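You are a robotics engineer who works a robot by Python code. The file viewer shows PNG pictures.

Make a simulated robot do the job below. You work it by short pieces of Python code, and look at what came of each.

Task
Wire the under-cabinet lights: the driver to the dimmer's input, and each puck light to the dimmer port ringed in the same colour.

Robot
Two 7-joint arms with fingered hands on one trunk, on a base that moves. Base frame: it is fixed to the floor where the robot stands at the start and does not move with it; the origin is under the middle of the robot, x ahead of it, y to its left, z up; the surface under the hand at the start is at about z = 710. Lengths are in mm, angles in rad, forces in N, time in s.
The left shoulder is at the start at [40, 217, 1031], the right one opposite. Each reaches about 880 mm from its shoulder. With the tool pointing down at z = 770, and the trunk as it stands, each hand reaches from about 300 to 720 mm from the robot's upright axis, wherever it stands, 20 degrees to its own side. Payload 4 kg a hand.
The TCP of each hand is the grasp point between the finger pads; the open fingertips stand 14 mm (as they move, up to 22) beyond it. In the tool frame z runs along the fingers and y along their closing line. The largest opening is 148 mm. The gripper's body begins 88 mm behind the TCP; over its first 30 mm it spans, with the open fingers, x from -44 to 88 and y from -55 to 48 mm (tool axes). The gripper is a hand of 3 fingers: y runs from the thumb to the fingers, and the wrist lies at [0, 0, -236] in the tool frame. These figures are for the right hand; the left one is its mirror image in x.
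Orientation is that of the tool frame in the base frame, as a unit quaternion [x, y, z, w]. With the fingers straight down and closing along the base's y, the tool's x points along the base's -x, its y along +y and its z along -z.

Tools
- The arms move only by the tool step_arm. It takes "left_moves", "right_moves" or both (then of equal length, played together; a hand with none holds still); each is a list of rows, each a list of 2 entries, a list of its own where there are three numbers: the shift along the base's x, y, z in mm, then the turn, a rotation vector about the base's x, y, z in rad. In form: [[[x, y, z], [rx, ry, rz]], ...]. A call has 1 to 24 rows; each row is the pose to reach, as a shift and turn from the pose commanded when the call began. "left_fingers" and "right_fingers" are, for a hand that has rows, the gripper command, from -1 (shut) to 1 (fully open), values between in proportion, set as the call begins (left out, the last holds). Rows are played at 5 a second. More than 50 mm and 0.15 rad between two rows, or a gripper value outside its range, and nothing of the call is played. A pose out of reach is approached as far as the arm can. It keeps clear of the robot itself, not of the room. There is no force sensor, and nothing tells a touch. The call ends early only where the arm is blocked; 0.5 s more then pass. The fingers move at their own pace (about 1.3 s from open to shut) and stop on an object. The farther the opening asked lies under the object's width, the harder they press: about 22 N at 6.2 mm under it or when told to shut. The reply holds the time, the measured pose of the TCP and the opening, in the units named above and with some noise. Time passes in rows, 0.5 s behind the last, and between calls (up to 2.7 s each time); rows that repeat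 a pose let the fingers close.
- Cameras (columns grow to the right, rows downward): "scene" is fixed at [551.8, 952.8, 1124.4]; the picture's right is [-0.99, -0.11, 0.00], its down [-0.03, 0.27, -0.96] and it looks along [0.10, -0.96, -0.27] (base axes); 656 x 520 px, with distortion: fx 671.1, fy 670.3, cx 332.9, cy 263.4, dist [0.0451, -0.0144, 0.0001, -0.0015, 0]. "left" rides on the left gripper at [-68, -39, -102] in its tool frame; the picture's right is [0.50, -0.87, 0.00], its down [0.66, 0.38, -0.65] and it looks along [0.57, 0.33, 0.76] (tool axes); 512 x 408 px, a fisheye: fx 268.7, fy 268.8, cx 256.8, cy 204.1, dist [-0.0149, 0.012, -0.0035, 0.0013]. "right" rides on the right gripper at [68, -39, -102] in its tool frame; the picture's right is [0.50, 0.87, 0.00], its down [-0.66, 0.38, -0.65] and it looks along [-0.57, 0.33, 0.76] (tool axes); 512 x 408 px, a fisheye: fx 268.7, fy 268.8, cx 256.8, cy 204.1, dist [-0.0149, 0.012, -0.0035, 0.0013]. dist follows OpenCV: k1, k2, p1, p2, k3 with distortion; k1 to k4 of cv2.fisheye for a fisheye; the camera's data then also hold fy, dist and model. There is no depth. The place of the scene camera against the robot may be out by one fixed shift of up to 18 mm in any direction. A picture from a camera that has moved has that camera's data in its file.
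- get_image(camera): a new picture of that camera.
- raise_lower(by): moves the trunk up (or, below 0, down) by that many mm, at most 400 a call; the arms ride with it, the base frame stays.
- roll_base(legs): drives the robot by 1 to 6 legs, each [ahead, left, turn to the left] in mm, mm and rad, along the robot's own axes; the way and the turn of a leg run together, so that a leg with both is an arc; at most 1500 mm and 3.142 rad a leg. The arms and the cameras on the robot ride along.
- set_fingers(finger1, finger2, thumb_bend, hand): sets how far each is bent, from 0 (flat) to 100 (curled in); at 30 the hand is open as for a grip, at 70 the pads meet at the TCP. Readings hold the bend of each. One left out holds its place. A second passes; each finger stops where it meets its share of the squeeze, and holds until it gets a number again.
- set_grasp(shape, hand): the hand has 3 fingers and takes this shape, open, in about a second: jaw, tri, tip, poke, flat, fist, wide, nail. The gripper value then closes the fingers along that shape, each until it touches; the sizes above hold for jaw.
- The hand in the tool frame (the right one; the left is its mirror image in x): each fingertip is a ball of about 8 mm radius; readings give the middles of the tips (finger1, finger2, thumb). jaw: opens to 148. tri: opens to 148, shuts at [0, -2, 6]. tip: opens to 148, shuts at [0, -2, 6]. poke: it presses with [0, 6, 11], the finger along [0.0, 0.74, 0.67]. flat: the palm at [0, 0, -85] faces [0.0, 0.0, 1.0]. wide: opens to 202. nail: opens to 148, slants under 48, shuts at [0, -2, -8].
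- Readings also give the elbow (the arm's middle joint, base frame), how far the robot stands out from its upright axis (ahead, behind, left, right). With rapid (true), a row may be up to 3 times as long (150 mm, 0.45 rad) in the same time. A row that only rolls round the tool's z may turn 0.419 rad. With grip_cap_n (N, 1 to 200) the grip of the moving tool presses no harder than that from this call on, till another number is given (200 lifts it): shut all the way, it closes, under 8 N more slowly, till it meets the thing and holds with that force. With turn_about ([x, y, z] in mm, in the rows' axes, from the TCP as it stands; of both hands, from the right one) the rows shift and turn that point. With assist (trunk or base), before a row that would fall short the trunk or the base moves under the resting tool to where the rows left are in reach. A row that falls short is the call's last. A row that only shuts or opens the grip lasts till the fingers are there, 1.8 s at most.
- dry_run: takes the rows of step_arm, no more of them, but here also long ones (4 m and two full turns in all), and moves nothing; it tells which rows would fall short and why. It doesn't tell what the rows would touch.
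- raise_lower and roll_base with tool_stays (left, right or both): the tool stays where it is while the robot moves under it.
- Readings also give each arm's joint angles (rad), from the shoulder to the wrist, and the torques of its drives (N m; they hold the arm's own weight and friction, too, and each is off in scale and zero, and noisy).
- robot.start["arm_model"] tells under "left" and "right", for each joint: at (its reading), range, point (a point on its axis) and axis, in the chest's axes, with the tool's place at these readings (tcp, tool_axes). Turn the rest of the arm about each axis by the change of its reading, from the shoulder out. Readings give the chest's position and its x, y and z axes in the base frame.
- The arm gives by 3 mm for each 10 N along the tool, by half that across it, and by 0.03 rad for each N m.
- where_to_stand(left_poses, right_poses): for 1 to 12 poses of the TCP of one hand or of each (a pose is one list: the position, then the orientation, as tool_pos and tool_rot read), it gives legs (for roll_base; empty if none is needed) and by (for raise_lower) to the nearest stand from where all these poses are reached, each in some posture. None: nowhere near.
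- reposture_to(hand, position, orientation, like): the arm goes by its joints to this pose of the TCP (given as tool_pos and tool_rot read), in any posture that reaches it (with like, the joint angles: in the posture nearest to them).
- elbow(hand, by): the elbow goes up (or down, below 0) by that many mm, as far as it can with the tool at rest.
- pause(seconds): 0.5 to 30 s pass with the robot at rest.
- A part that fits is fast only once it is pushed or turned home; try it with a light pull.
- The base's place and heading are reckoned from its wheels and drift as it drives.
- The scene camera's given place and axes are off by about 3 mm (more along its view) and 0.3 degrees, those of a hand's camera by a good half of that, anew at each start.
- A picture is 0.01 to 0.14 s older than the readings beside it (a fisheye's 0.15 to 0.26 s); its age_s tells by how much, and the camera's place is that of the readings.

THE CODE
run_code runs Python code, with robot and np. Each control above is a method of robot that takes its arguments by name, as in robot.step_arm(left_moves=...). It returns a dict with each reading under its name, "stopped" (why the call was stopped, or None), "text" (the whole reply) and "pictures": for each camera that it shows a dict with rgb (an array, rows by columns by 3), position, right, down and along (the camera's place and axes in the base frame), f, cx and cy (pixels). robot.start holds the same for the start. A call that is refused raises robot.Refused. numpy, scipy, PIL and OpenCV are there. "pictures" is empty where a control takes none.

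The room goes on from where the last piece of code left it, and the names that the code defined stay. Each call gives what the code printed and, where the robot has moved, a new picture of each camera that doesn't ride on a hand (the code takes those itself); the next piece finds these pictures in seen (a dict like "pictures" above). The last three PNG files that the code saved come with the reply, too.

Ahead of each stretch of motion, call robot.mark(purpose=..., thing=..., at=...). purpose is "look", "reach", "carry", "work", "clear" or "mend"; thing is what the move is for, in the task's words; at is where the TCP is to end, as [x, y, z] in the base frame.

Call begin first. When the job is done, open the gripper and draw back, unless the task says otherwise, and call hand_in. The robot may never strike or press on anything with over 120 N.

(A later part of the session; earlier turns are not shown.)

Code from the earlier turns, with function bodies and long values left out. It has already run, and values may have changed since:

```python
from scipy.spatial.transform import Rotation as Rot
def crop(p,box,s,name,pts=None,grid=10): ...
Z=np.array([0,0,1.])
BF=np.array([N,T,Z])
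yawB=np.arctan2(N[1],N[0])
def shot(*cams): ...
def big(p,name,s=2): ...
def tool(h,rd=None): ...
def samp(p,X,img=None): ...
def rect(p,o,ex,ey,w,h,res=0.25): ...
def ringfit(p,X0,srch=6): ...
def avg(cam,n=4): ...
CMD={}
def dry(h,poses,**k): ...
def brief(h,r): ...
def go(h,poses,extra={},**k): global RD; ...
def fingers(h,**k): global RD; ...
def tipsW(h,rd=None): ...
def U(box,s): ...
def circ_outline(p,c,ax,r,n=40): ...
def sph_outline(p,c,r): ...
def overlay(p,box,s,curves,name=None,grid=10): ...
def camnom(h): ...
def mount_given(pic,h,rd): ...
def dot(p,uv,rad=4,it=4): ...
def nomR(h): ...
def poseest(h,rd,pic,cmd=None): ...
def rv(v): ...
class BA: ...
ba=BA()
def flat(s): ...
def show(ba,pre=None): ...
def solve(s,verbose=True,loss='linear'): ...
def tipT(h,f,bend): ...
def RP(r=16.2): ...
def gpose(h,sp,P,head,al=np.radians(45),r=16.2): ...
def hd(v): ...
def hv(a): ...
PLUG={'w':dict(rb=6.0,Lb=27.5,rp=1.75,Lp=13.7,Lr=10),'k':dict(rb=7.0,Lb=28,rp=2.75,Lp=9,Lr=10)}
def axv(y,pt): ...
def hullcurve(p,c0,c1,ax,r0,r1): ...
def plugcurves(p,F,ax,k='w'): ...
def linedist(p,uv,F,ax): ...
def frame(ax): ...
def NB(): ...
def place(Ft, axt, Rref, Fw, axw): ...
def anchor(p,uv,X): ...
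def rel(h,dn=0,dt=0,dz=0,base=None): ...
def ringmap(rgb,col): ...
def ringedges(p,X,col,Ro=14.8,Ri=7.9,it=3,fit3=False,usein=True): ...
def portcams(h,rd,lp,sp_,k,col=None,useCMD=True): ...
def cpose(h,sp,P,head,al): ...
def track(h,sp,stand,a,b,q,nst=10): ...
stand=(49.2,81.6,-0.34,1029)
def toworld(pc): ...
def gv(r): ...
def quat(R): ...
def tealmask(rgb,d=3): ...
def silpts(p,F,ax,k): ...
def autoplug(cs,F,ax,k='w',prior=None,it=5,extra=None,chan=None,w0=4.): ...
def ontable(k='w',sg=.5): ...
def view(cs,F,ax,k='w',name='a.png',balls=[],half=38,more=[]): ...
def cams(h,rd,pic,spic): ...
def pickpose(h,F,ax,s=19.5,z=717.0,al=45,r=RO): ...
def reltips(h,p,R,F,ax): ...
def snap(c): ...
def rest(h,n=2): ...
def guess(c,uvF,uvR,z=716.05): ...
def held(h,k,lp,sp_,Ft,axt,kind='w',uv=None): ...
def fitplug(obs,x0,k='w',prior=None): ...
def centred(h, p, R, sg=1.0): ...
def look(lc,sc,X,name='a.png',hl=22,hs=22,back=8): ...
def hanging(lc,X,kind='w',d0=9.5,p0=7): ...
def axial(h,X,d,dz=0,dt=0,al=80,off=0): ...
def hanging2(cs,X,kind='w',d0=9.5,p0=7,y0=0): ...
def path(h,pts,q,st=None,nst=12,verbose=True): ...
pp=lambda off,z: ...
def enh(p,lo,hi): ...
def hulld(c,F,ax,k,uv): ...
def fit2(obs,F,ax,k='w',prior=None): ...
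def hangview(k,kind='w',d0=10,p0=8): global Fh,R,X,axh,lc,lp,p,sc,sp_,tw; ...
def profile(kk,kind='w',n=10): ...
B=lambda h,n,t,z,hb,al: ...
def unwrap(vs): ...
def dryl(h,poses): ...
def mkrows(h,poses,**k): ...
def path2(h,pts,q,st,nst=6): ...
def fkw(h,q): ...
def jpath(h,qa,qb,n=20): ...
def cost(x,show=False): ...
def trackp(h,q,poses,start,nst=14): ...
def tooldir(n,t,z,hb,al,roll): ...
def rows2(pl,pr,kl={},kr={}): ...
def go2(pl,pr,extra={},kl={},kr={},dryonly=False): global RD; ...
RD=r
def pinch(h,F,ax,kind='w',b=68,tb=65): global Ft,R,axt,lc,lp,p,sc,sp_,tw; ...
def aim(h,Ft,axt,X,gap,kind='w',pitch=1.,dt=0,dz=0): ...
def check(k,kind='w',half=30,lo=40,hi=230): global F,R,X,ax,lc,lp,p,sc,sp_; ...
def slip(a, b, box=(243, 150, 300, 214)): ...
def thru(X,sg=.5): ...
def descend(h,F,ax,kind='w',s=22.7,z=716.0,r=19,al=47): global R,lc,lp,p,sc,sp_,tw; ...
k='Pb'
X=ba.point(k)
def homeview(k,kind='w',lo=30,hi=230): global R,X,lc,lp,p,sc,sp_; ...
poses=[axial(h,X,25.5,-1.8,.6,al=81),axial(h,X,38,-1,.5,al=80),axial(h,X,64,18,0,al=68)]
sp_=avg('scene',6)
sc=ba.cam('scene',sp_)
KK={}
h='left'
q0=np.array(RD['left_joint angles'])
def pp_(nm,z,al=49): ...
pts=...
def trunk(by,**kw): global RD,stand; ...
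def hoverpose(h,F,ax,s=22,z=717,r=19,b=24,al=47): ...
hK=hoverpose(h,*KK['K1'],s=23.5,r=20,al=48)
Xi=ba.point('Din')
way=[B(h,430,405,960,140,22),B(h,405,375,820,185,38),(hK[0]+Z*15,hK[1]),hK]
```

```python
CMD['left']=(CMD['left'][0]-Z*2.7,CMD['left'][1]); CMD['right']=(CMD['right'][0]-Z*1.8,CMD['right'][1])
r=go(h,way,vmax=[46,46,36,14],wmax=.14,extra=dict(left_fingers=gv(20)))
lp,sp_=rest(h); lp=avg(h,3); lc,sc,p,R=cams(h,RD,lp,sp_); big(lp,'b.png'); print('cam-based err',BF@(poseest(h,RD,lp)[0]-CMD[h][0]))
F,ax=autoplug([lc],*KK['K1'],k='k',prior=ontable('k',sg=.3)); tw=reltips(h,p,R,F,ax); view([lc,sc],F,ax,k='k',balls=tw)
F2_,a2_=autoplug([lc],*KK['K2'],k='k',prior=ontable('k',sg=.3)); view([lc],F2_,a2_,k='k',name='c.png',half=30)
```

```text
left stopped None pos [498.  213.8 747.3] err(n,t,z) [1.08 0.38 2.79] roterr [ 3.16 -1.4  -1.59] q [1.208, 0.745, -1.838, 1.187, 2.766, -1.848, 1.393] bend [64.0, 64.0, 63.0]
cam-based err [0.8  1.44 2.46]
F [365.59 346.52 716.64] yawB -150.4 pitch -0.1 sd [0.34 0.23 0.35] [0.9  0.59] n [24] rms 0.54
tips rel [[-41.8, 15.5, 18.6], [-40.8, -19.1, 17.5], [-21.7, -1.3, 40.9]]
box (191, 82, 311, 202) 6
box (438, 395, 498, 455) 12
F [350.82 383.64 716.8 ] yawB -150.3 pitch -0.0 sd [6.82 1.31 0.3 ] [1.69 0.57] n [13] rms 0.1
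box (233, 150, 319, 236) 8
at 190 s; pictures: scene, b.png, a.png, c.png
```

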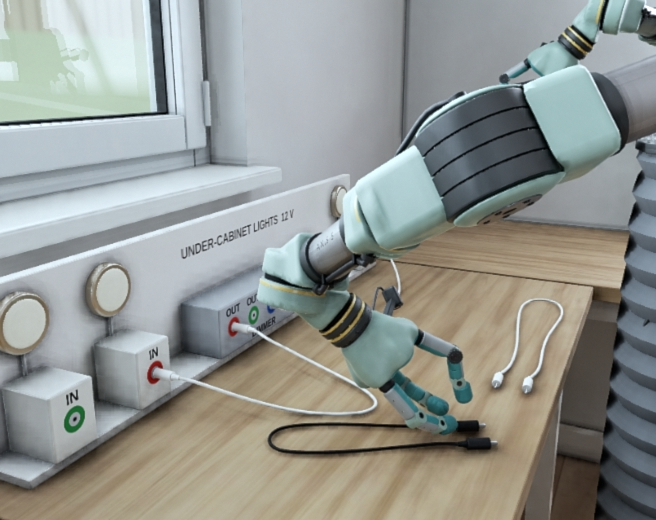

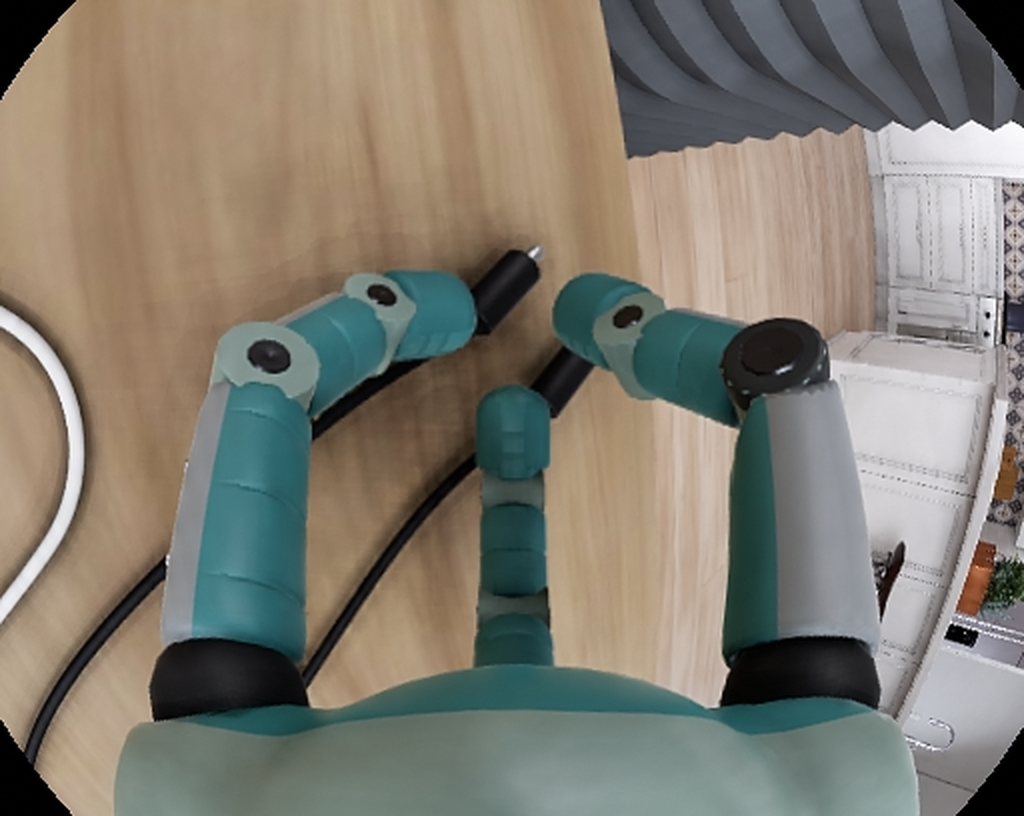

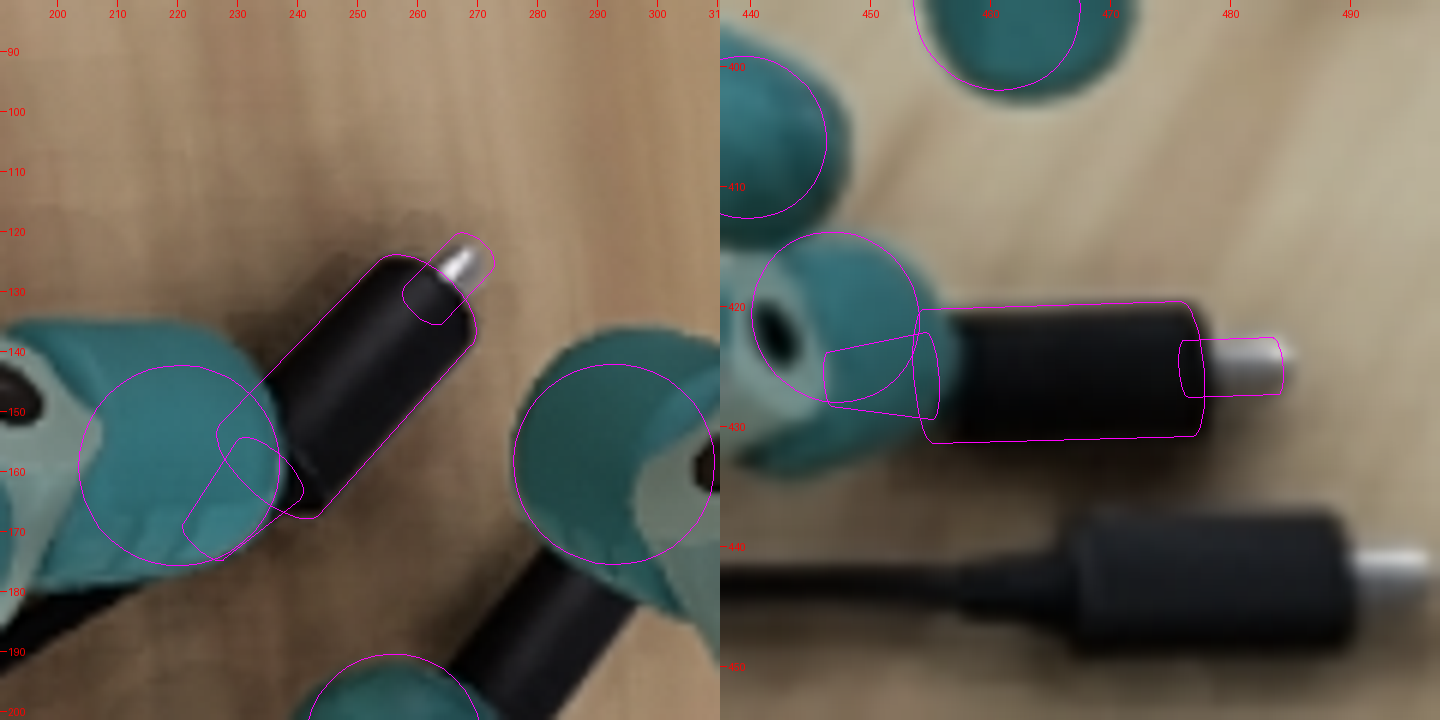

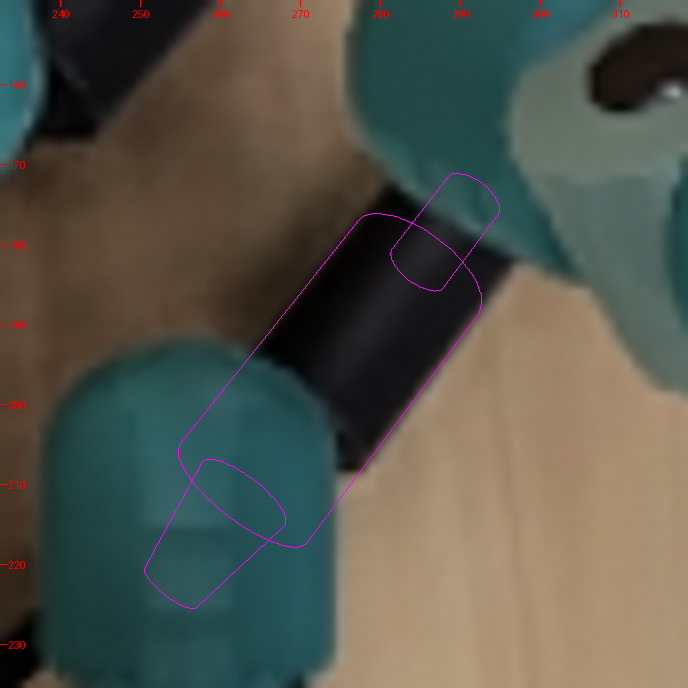

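```python
CMD['left']=(CMD['left'][0]+Z*2.7,CMD['left'][1]); CMD['right']=(CMD['right'][0]+Z*1.8,CMD['right'][1])
lc,sc,p,R=cams(h,RD,lp,sp_); F,ax=autoplug([lc],F,ax,k='k',prior=ontable('k',sg=.3)); off=p-CMD[h][0]; print(BF@off)
Fq=F-off*np.array([1,1,0])
F,ax=descend(h,Fq,ax,kind='k',s=23.3,z=716.2,r=20,al=48)
```

```text
F [364.89 346.57 716.7 ] yawB -150.3 pitch -0.1 sd [0.31 0.23 0.32] [0.91 0.58] n [24] rms 0.45
[ 0.53  0.96 -0.16]
left stopped None pos [478.8 208.2 727.3] err(n,t,z) [ 0.26 -1.12 -0.35] roterr [ 4.83 -2.7  -0.13] q [1.166, 0.742, -1.829, 1.227, 2.709, -1.782, 1.381] bend [65.0, 64.0, 63.0]
F [365.16 345.74 716.73] yawB -152.3 pitch 0.0 sd [0.32 0.27 0.31] [1.25 0.57] n [15] rms 0.5
tips rel [[-23.0, 16.6, 1.4], [-21.4, -16.9, 1.7], [-3.1, 0.1, 22.4]]
box (185, 96, 323, 234) 5
box (438, 395, 498, 455) 12
at 192 s; pictures: scene, c.png
```

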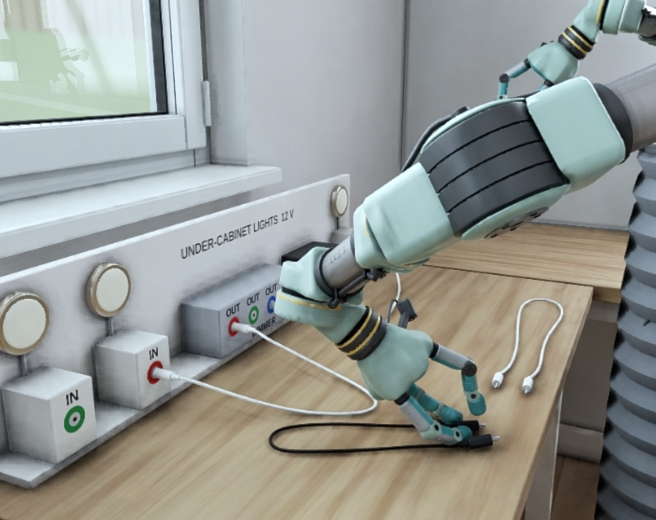

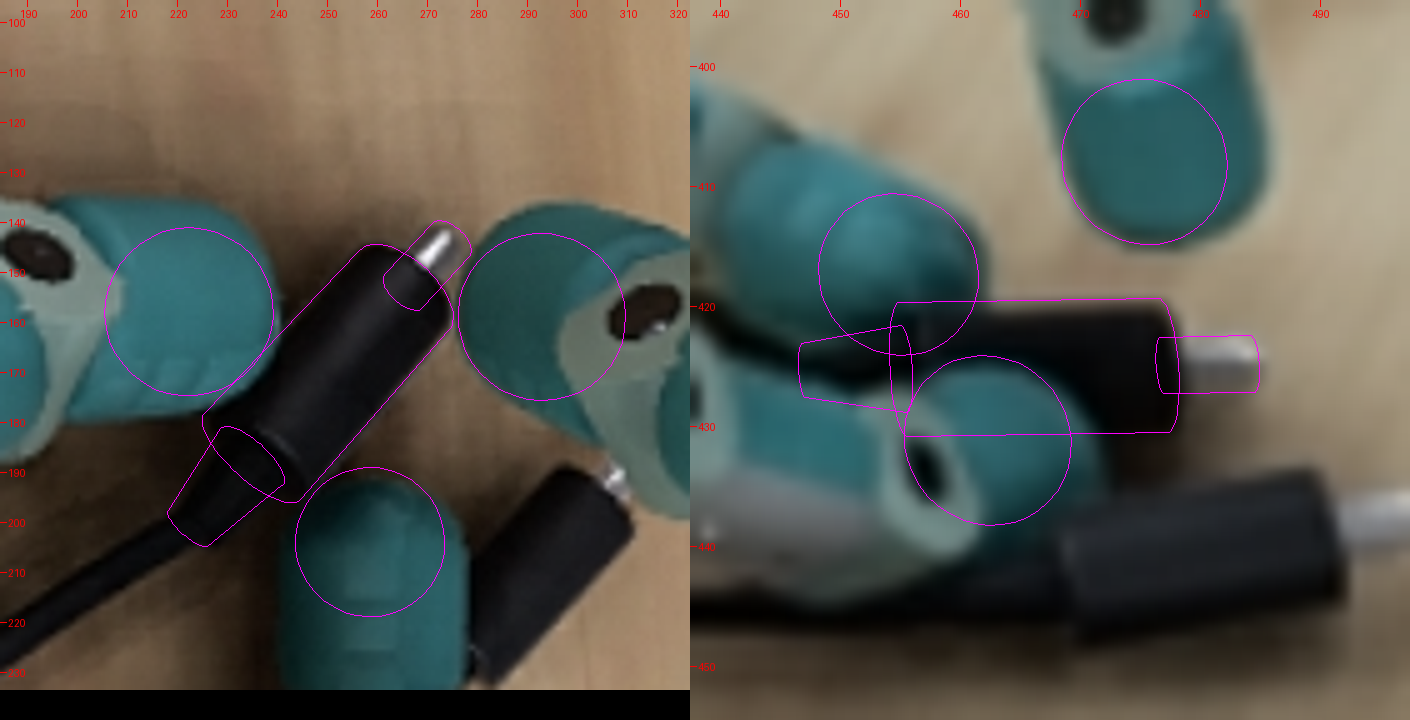

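```python
p0,R0=CMD[h]; r=go(h,[(p0-ax*2.2,R0)],vmax=3,tail=(.5,.1))
F,ax=pinch(h,F,ax,kind='k',b=67.3,tb=68.3)
```

```text
left stopped None pos [478.9 208.2 727.6] err(n,t,z) [-1.59 -2.11 -0.04] roterr [ 1.7  -0.66  2.32] q [1.166, 0.74, -1.829, 1.218, 2.716, -1.789, 1.377] bend [64.0, 64.0, 63.0]
[66.0, 67.0, 68.0] [[-14.0, 8.1, 5.6], [11.3, 6.7, 7.3], [-0.8, -11.9, 6.0]] None
F [365.71 344.48 716.75] yawB -150.3 pitch -0.0 sd [0.49 0.41 0.49] [2.01 0.57] n [8] rms 0.4
tips rel [[-22.5, 12.2, 1.3], [-20.3, -13.2, 1.2], [-8.8, -1.0, 15.9]]
box (183, 92, 323, 232) 5
box (438, 394, 498, 454) 12
[-1.89 -6.   23.17] [-0.   -0.67  0.74]
at 194 s; pictures: scene, a.png
```

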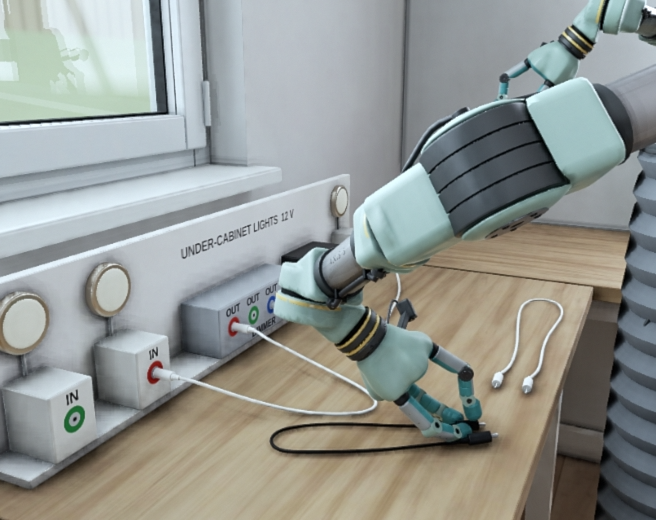

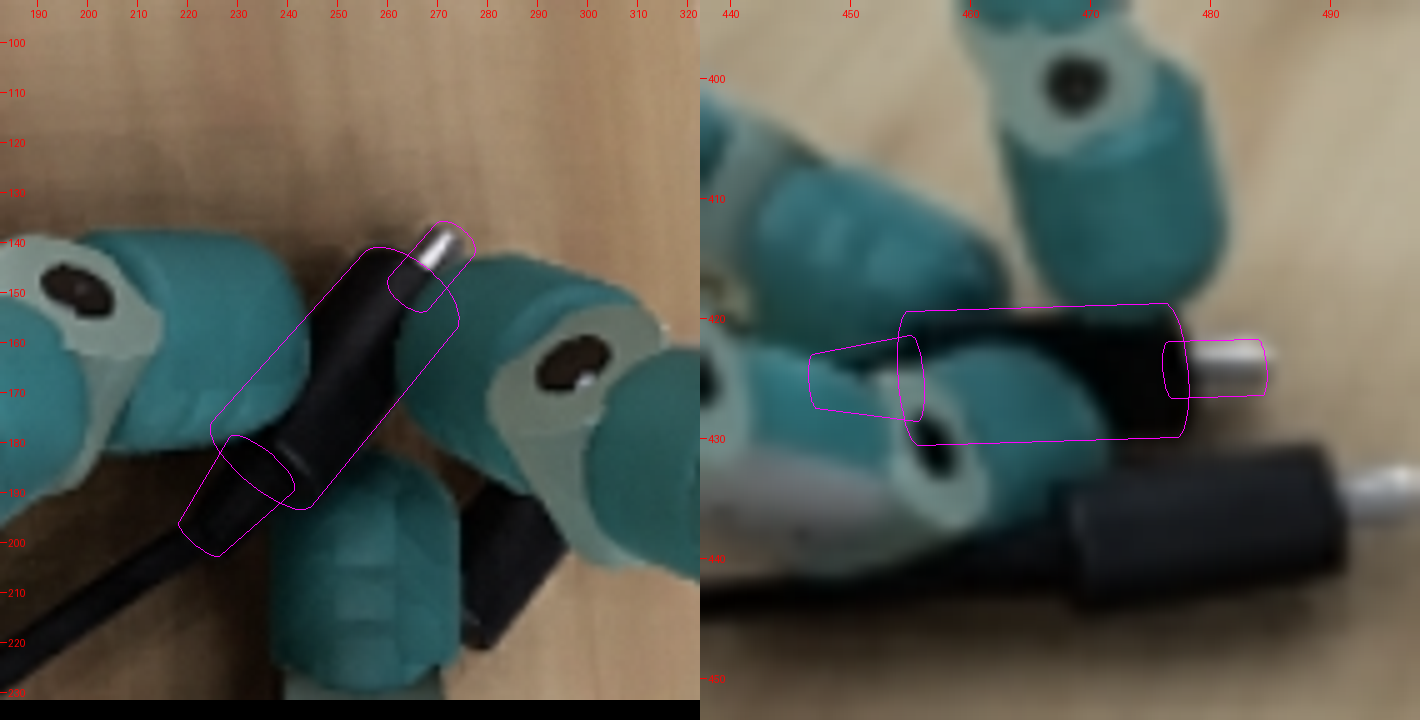

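```python
k='Din'; X=ba.point(k); p0,R0=CMD[h]; Ft=np.array([-1.,-6,23.2]); axt=np.array([0,-.67,.742])
pre=place(Ft,axt,B(h,700,122,762,0,48)[1],X-NB()*(9+11),NB())
a1=[(p0+Z*10,R0),B(h,400,355,765,200,46),B(h,470,320,825,145,38),B(h,530,260,835,92,36)]
a2=[B(h,590,175,815,35,42),(pre[0]-NB()*50+Z*8+np.cross(Z,NB())*3,Rot.from_rotvec([0,0,.08]).as_matrix()@pre[1]),pre]
r=dryl(h,a1+a2); print(len(mkrows(h,a1,vmax=[9,24,36,36],wmax=.135,ease=False)))
if 'every row' in r['text']:
    robot.mark(purpose='carry',thing="plug to the dimmer's input",at=pre[0].round().tolist())
    r=go(h,a1,vmax=[9,24,36,36],wmax=.135,tail=(.7,))
    lpa=snap(h); big(lpa,'c.png'); print(RD[h+'_fingertips'])
```

```text
every row is in reach
17
left stopped None pos [586.1  72.1 844.5] err(n,t,z) [-0.68 -1.25 -0.29] roterr [ 3.13 -0.45  0.3 ] q [1.447, 0.23, -1.817, 1.459, 2.231, -2.426, 0.651] bend [62.0, 67.0, 68.0]
[[-16.9, 15.4, 5.7], [7.6, 12.5, 5.4], [-0.8, -11.9, 6.0]]
at 199 s; pictures: scene, c.png
```

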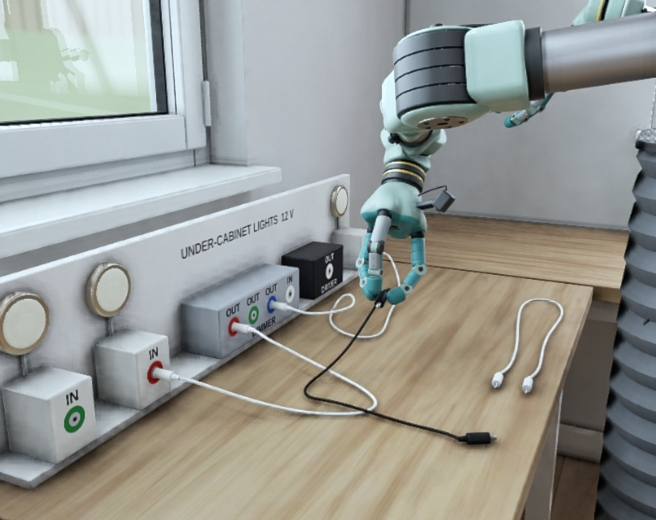

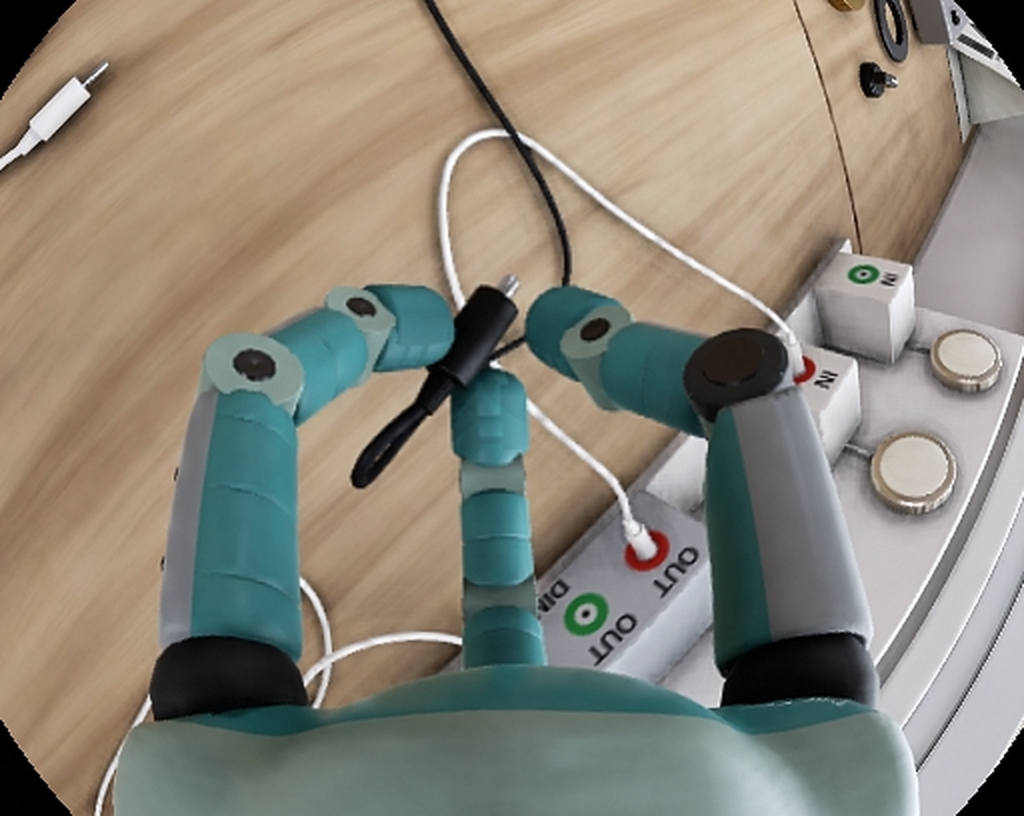

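```python
lp,sp_=rest(h); lp=avg(h,3); lc,sc,p,R=cams(h,RD,lp,sp_)
F0=p+R@np.array([-3,0,23]); a0=R@np.array([.05,-.67,.74])
F,ax=autoplug([lc,sc],F0,a0,k='k',prior=lambda x:np.r_[(x[:3]-F0)/4,((x[3]-hd(a0)+np.pi)%(2*np.pi)-np.pi)/.2,(x[4]-np.arcsin(a0[2]))/.2,centred(h,p,R,.7)(x)[:1]]); tw=reltips(h,p,R,F,ax); view([lc,sc],F,ax,k='k'); Ft,axt=R.T@(F-p),R.T@ax; print(Ft,axt)
```

```text
F [521.01 273.37 830.11] yawB 102.6 pitch -5.5 sd [0.54 0.31 0.99] [2.4  4.62] n [13, 2] rms 0.61
tips rel [[-18.4, 11.9, -0.6], [-20.9, -12.5, 1.2], [-1.1, -7.9, 17.0]]
box (165, 92, 309, 236) 5
box (353, 268, 409, 324) 12
[-8.51 -0.26 18.62] [-0.18 -0.73  0.65]
at 199 s; pictures: a.png
```

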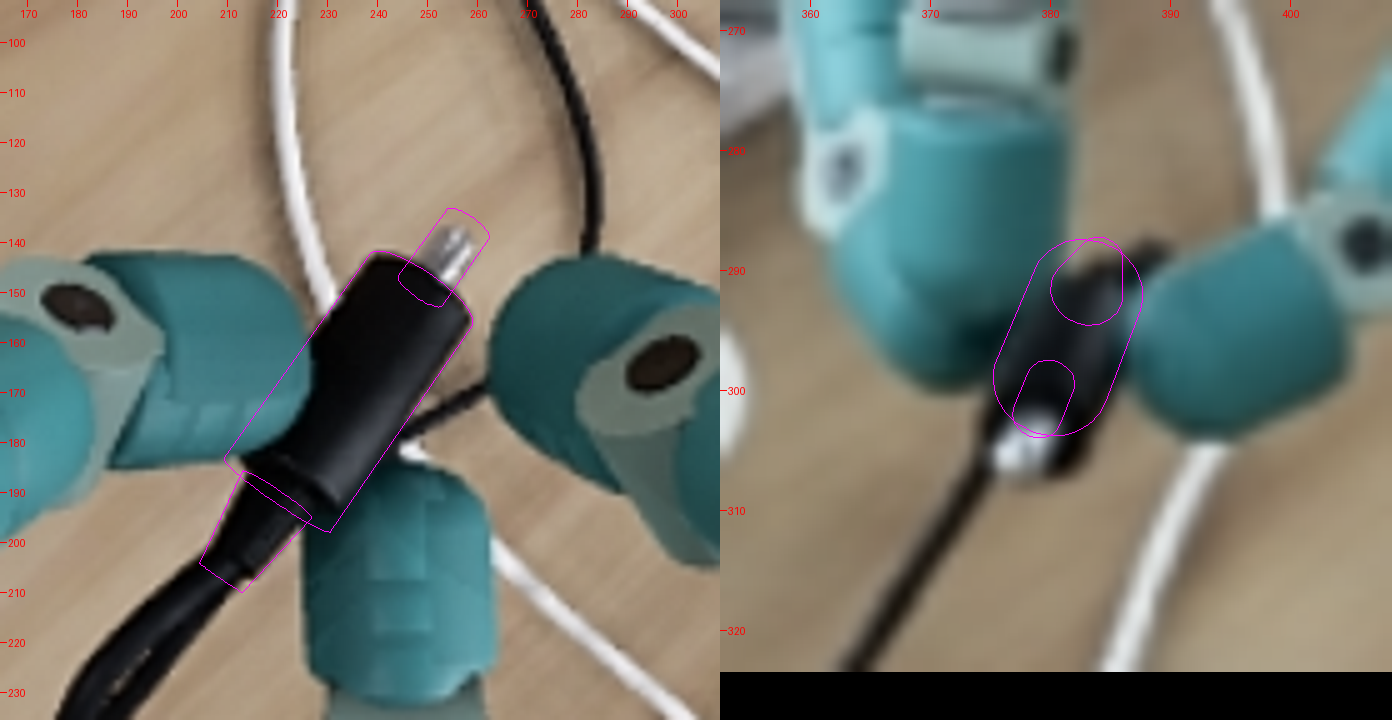

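```python
Ft=np.array([-6.8,1.2,21.3]); axt=np.array([-.12,-.68,.723]); axt/=np.linalg.norm(axt)
a_=axv(hd(NB()),np.radians(10)); pre=place(Ft,axt,B(h,700,122,762,0,48)[1],X-NB()*13-a_*9,a_)
a2=[B(h,590,175,815,35,42),(pre[0]-NB()*45+Z*12+np.cross(Z,NB())*3,Rot.from_rotvec([0,0,.08]).as_matrix()@pre[1]),pre]
r=dry(h,a2,vmax=[36,34,18],wmax=.135)
if 'every row' in r['text']:
    r=go(h,a2,vmax=[36,34,18],wmax=.135); print(RD[h+'_fingertips'])
    lp,sp_=rest(h); lp=avg(h,3); sp_=avg('scene',6); big(lp,'c.png'); crop(enh(sp_,0,200),(275,270,335,315),18,'b.png',grid=5); crop(enh(lp,0,200),(195,105,315,215),9,'a.png',grid=5)
```

```text
20 every row is in reach
left fingertips at the last pose, as now bent (base frame): [[708.0, -104.0, 756.0], [698.0, -127.0, 758.0], [715.0, -126.0, 779.0]]
left stopped None pos [ 704.3 -121.2  772. ] err(n,t,z) [-0.26 -0.14 -0.93] roterr [-1.51  1.43  2.11] q [1.225, 0.208, -1.922, 1.323, 0.457, -1.141, -1.058] bend [62.0, 67.0, 68.0]
[[-16.9, 15.4, 5.7], [7.6, 12.5, 5.4], [-0.8, -11.9, 6.0]]
at 203 s; pictures: scene, c.png, b.png, a.png
```

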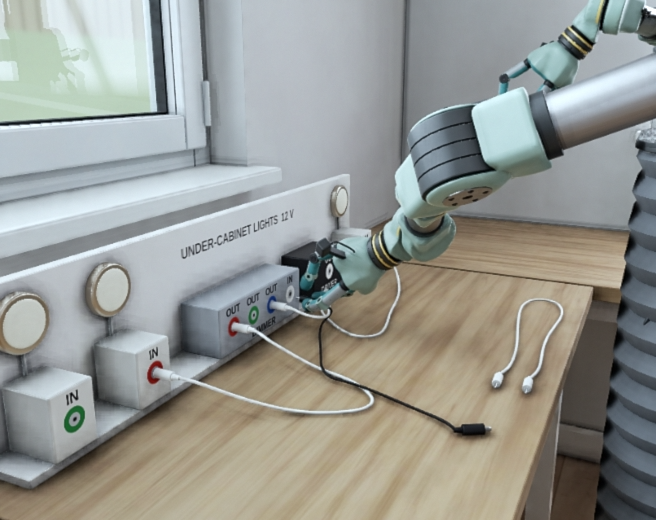

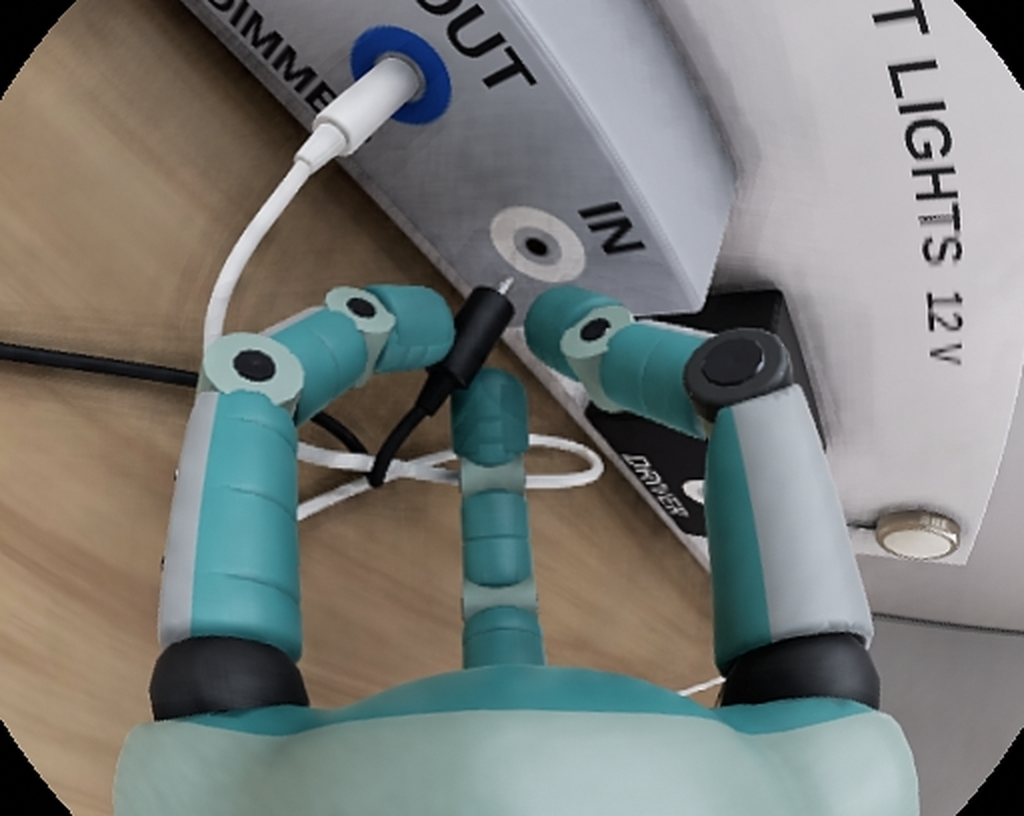

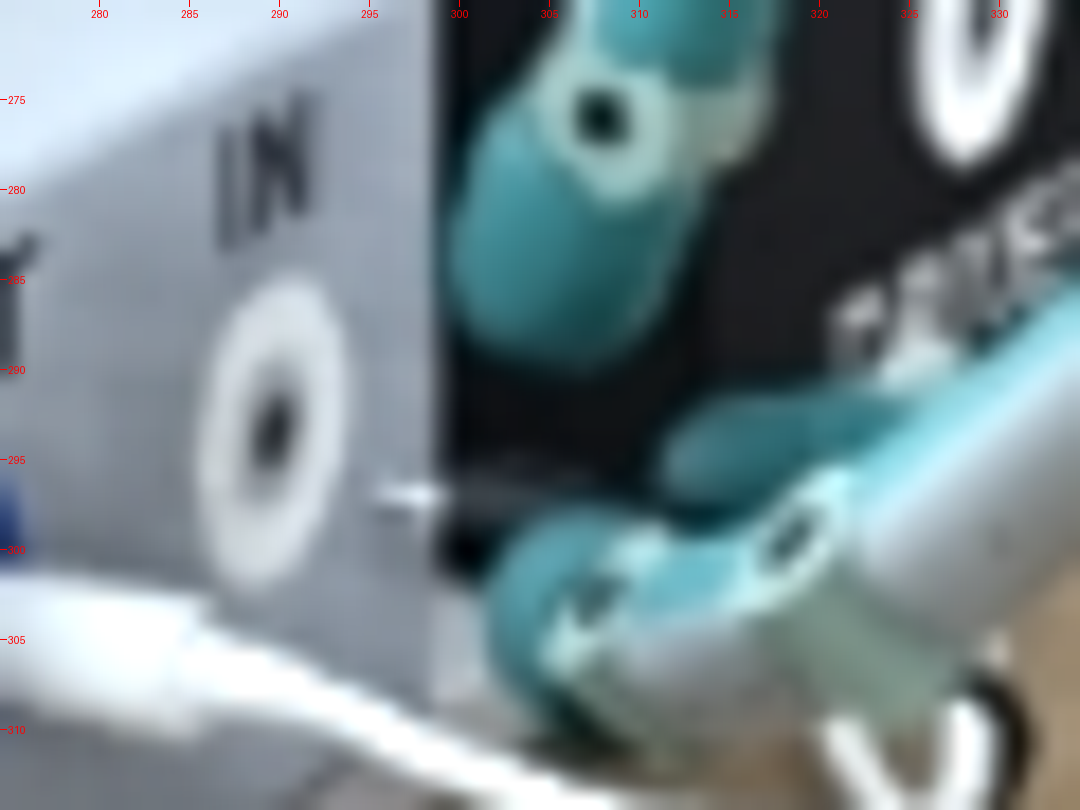

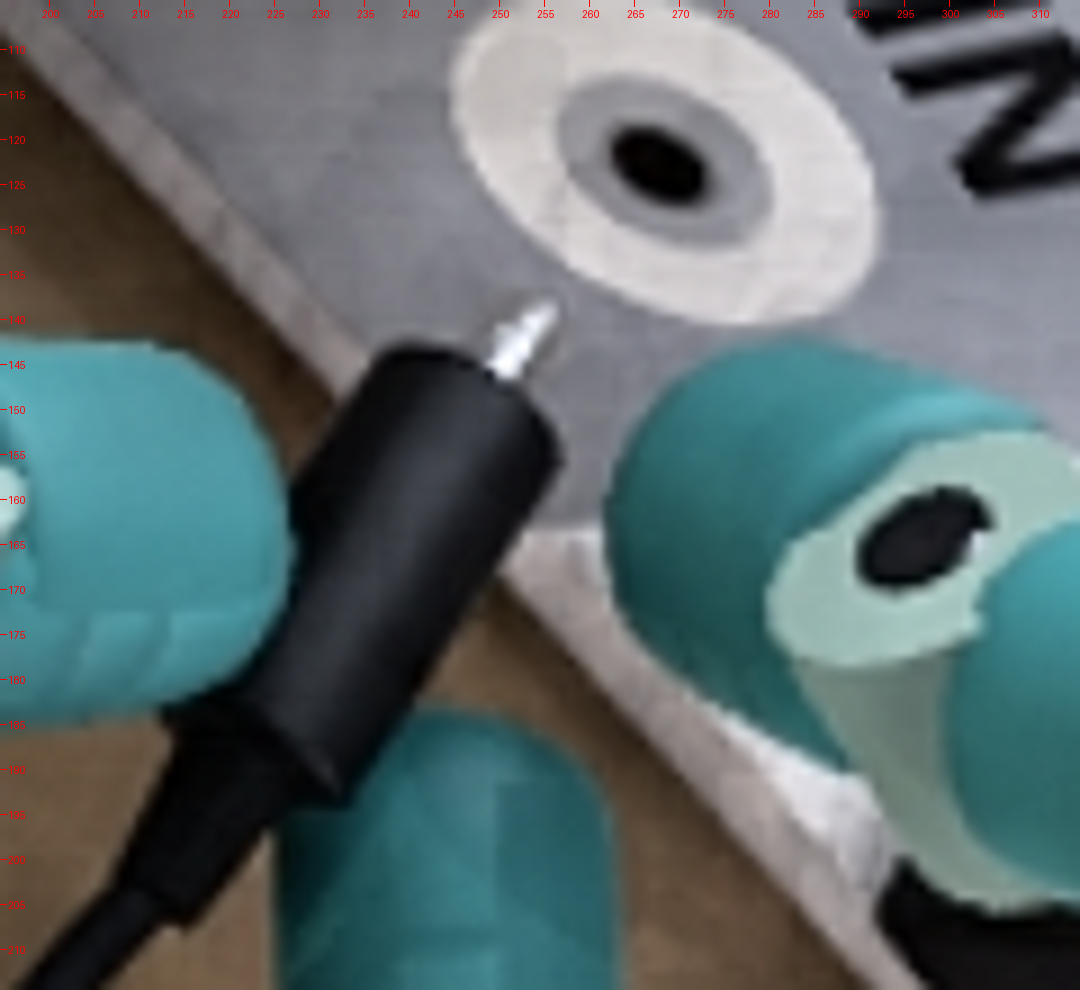

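```python
lc,sc,p,R,X=portcams(h,RD,lp,sp_,k); u=U((195,105),9); v=U((275,270),18)
obs=[(lc,'sil',u(*q),.4) for q in [(335,410),(305,468),(520,535),(470,615),(425,695),(420,342),(480,358),(545,420),(560,462),(163,715),(345,803)]]+[(lc,'e',u(152,903),.9),(lc,'tip',u(552,308),1.5)]
obs+=[(sc,'sil',v(470,578),.3),(sc,'sil',v(435,545),.5),(sc,'sil',v(520,452),.6),(sc,'axis',v(400,503),.5),(sc,'tip',v(355,498),1)]
F,ax=fit2(obs,p+R@Ft,R@axt,k='k',prior=lambda x:centred(h,p,R,1.)(x)[:1]); print('tip-port',BF@(F+ax*9-X)); tw=reltips(h,p,R,F,ax); Ft,axt=R.T@(F-p),R.T@ax; print(Ft,axt,[(BF@(t_-X)).round(1) for t_ in tw])
view([enh(lc,0,200),enh(sc,0,200)],F,ax,k='k',half=38,more=[[X-NB()*s_ for s_ in range(0,70,5)]],balls=tw)
```

```text
ring [267.96 122.76] [14.66  7.9 ] 60 0.08
cam shift [ 0.07  0.42 -0.21]
F [724.38 123.17 756.44] yawB -0.8 pitch 3.7 sd [0.29 0.37 0.41] [1.5  2.15] res [ 0.3 -0.6 -1.   0.1  0.4  1.6 -0.1  1.5 -0.7  0.2  0.3  1.5 -0.7 -0.
 -1.5 -0.8 -2.2 -1.5 -1.5 -0.1  0.4  1. ]
tip-port [-11.33  -0.88  -4.91]
tips rel [[-21.3, 13.2, 1.3], [-22.3, -11.3, 3.5], [-6.4, -4.7, 22.7]]
[-5.89  2.72 24.41] [-0.1  -0.6   0.79] [array([-41.5,  12.8,  -5.6]), array([-43. , -11.8,  -3.4]), array([-28.2,  -5.4,  16.8])]
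box (168, 95, 306, 233) 5
box (283, 277, 327, 321) 16
at 203 s; pictures: a.png
```

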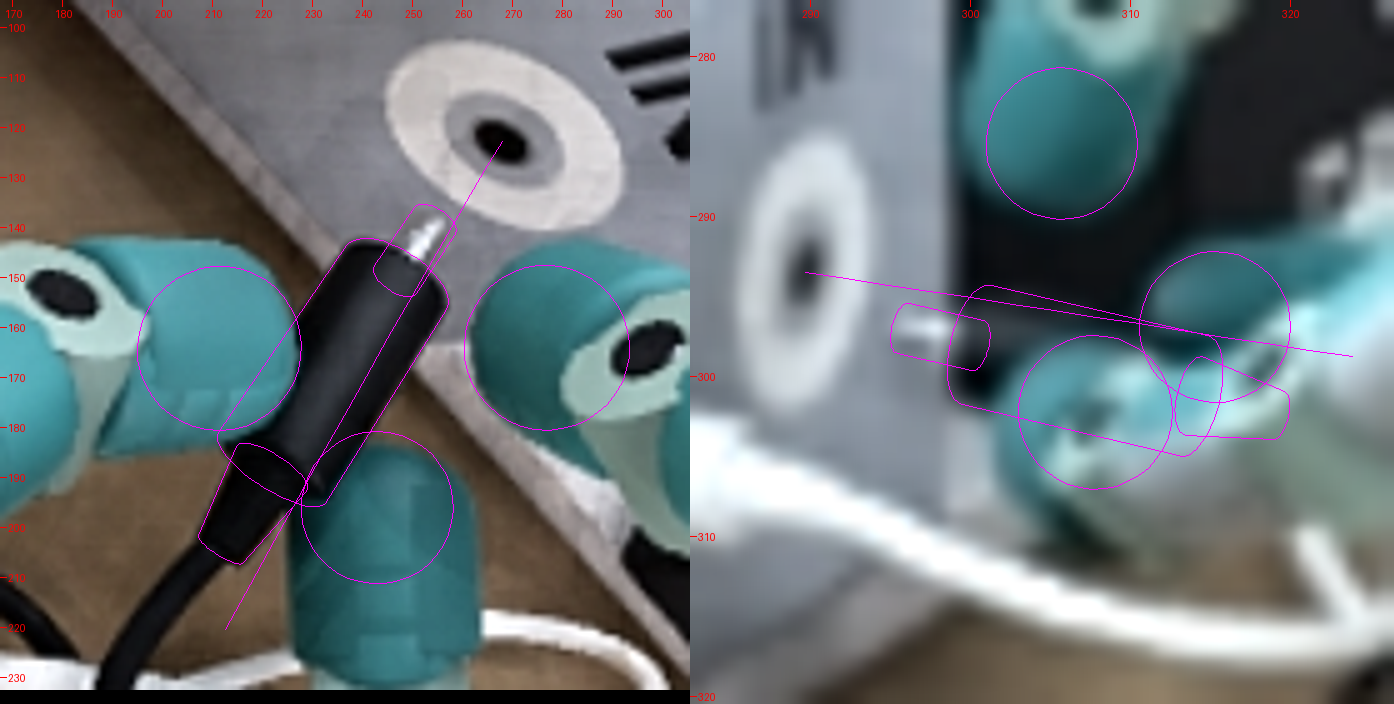

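```python
pq=aim(h,Ft,axt,X,2.3,kind='k',pitch=5); off=CMD[h][0]-p; print(BF@off)
r=go(h,[(pq[0]+off*.5,pq[1])],vmax=7); check(k,'k',lo=0,hi=210); lpA=lp; print(RD[h+'_fingertips'])
```

```text
[ 0.07 -0.34  0.9 ]
left stopped None pos [ 712.6 -124.   775.5] err(n,t,z) [-0.22 -0.59 -1.23] roterr [ 2.01 -0.75  0.38] q [1.222, 0.194, -1.916, 1.292, 0.44, -1.145, -1.049] bend [62.0, 67.0, 68.0]
ring [258.18 135.59] [14.58  7.9 ] 49 0.36
cam shift [-0.15  0.91 -0.73]
tip-port [-2.61  0.23 -1.31]
box (183, 110, 291, 218) 6
box (283, 279, 317, 313) 21
b boxes [222 116] 12 [277 276] 20
[[-16.9, 15.4, 5.7], [7.6, 12.5, 5.4], [-0.8, -11.9, 6.0]]
at 204 s; pictures: scene, a.png, b.png
```

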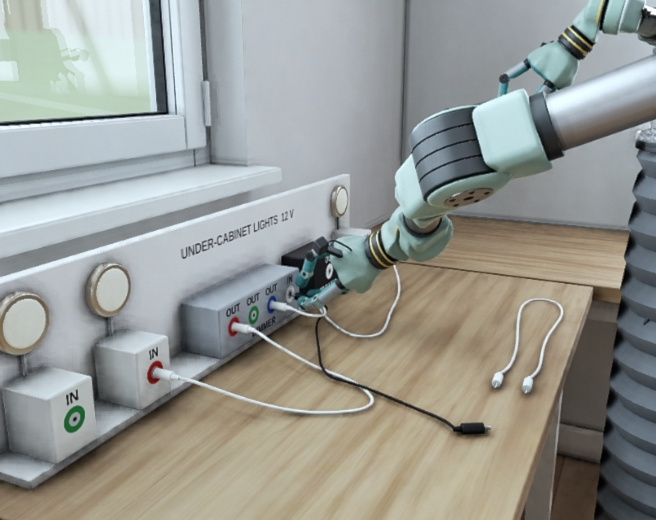

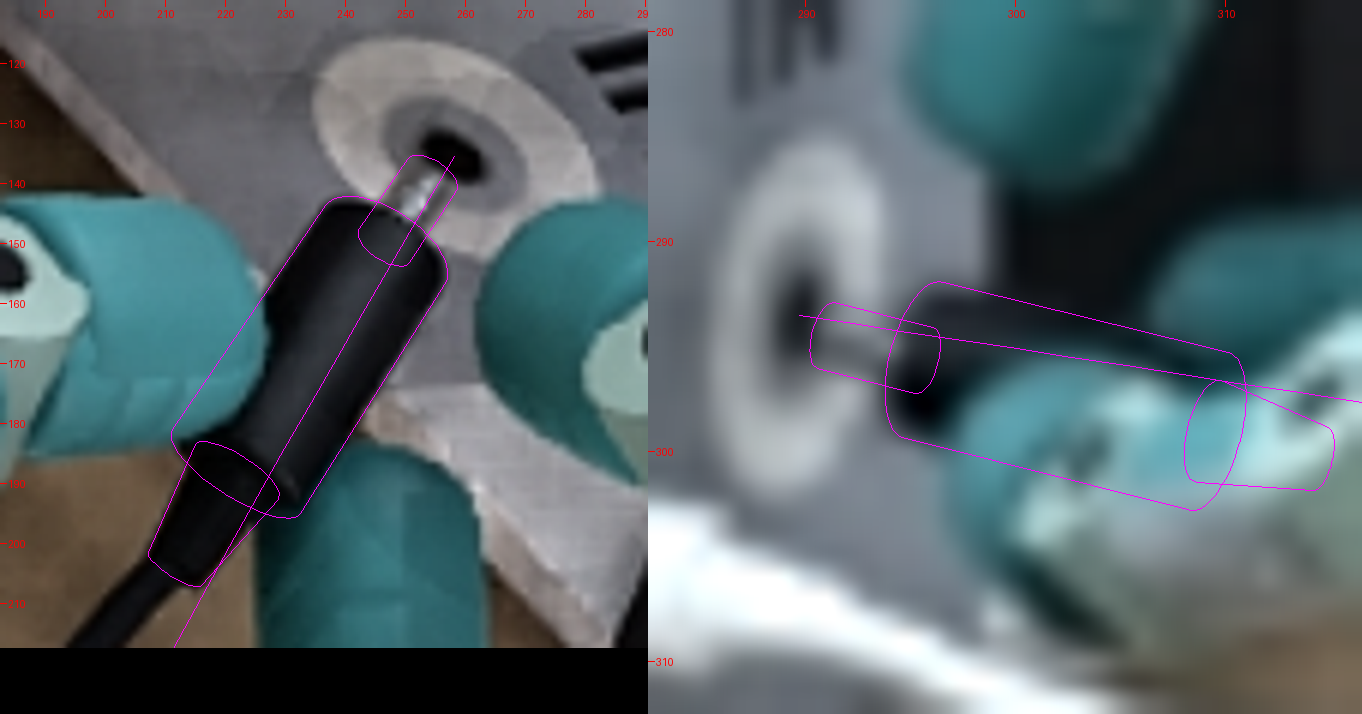

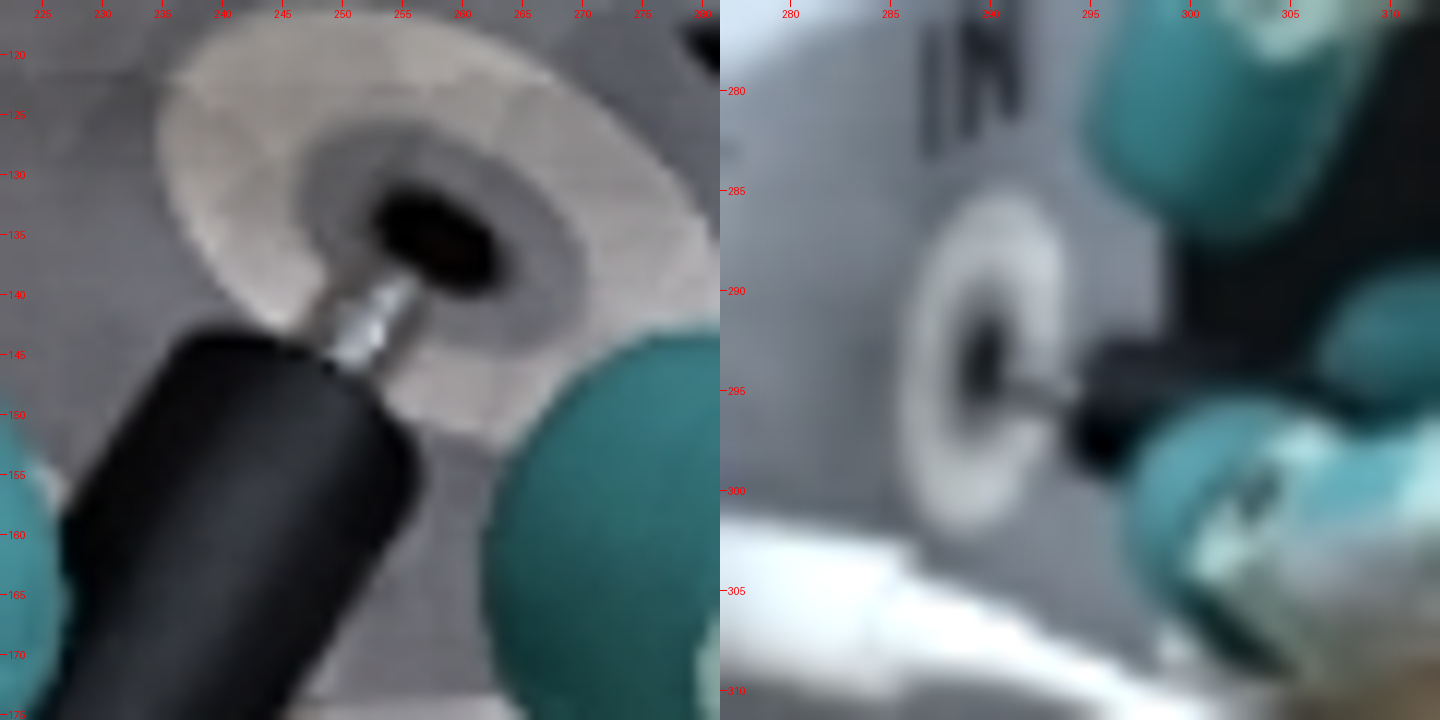

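```python
poses=[rel(h,1.8,-.2,1.2),rel(h,6.8,-.2,1.4)]
robot.mark(purpose='work',thing="plug into the dimmer's input",at=poses[-1][0].round().tolist())
r=go(h,poses,vmax=[2.2,2.2]); check(k,'k',lo=0,hi=210); print(slip(lpA,lp,[(228,138,262,175),(200,185,226,212)]),RD[h+'_fingertips'],RD[h+'_joint torques'])
```

```text
left stopped None pos [ 717.6 -125.3  776.5] err(n,t,z) [-1.87  0.02 -1.63] roterr [-1.51  2.01  0.24] q [1.227, 0.185, -1.916, 1.267, 0.447, -1.121, -1.065] bend [62.0, 67.0, 68.0]
ring [250.62 141.11] [14.44  7.9 ] 32 0.11
cam shift [-0.75 -0.34 -0.42]
tip-port [ 2.66 -0.95  0.62]
box (183, 110, 291, 218) 6
box (281, 278, 315, 312) 21
b boxes [214 121] 12 [277 276] 20
[array([-2.51,  1.85]), array([-0.8 ,  2.79])] [[-15.6, 17.0, 5.9], [8.9, 12.8, 5.6], [-0.8, -11.9, 6.0]] [14.84, -0.2, 9.46, -0.82, -1.45, -0.77, -0.05]
at 206 s; pictures: scene, a.png, b.png
```

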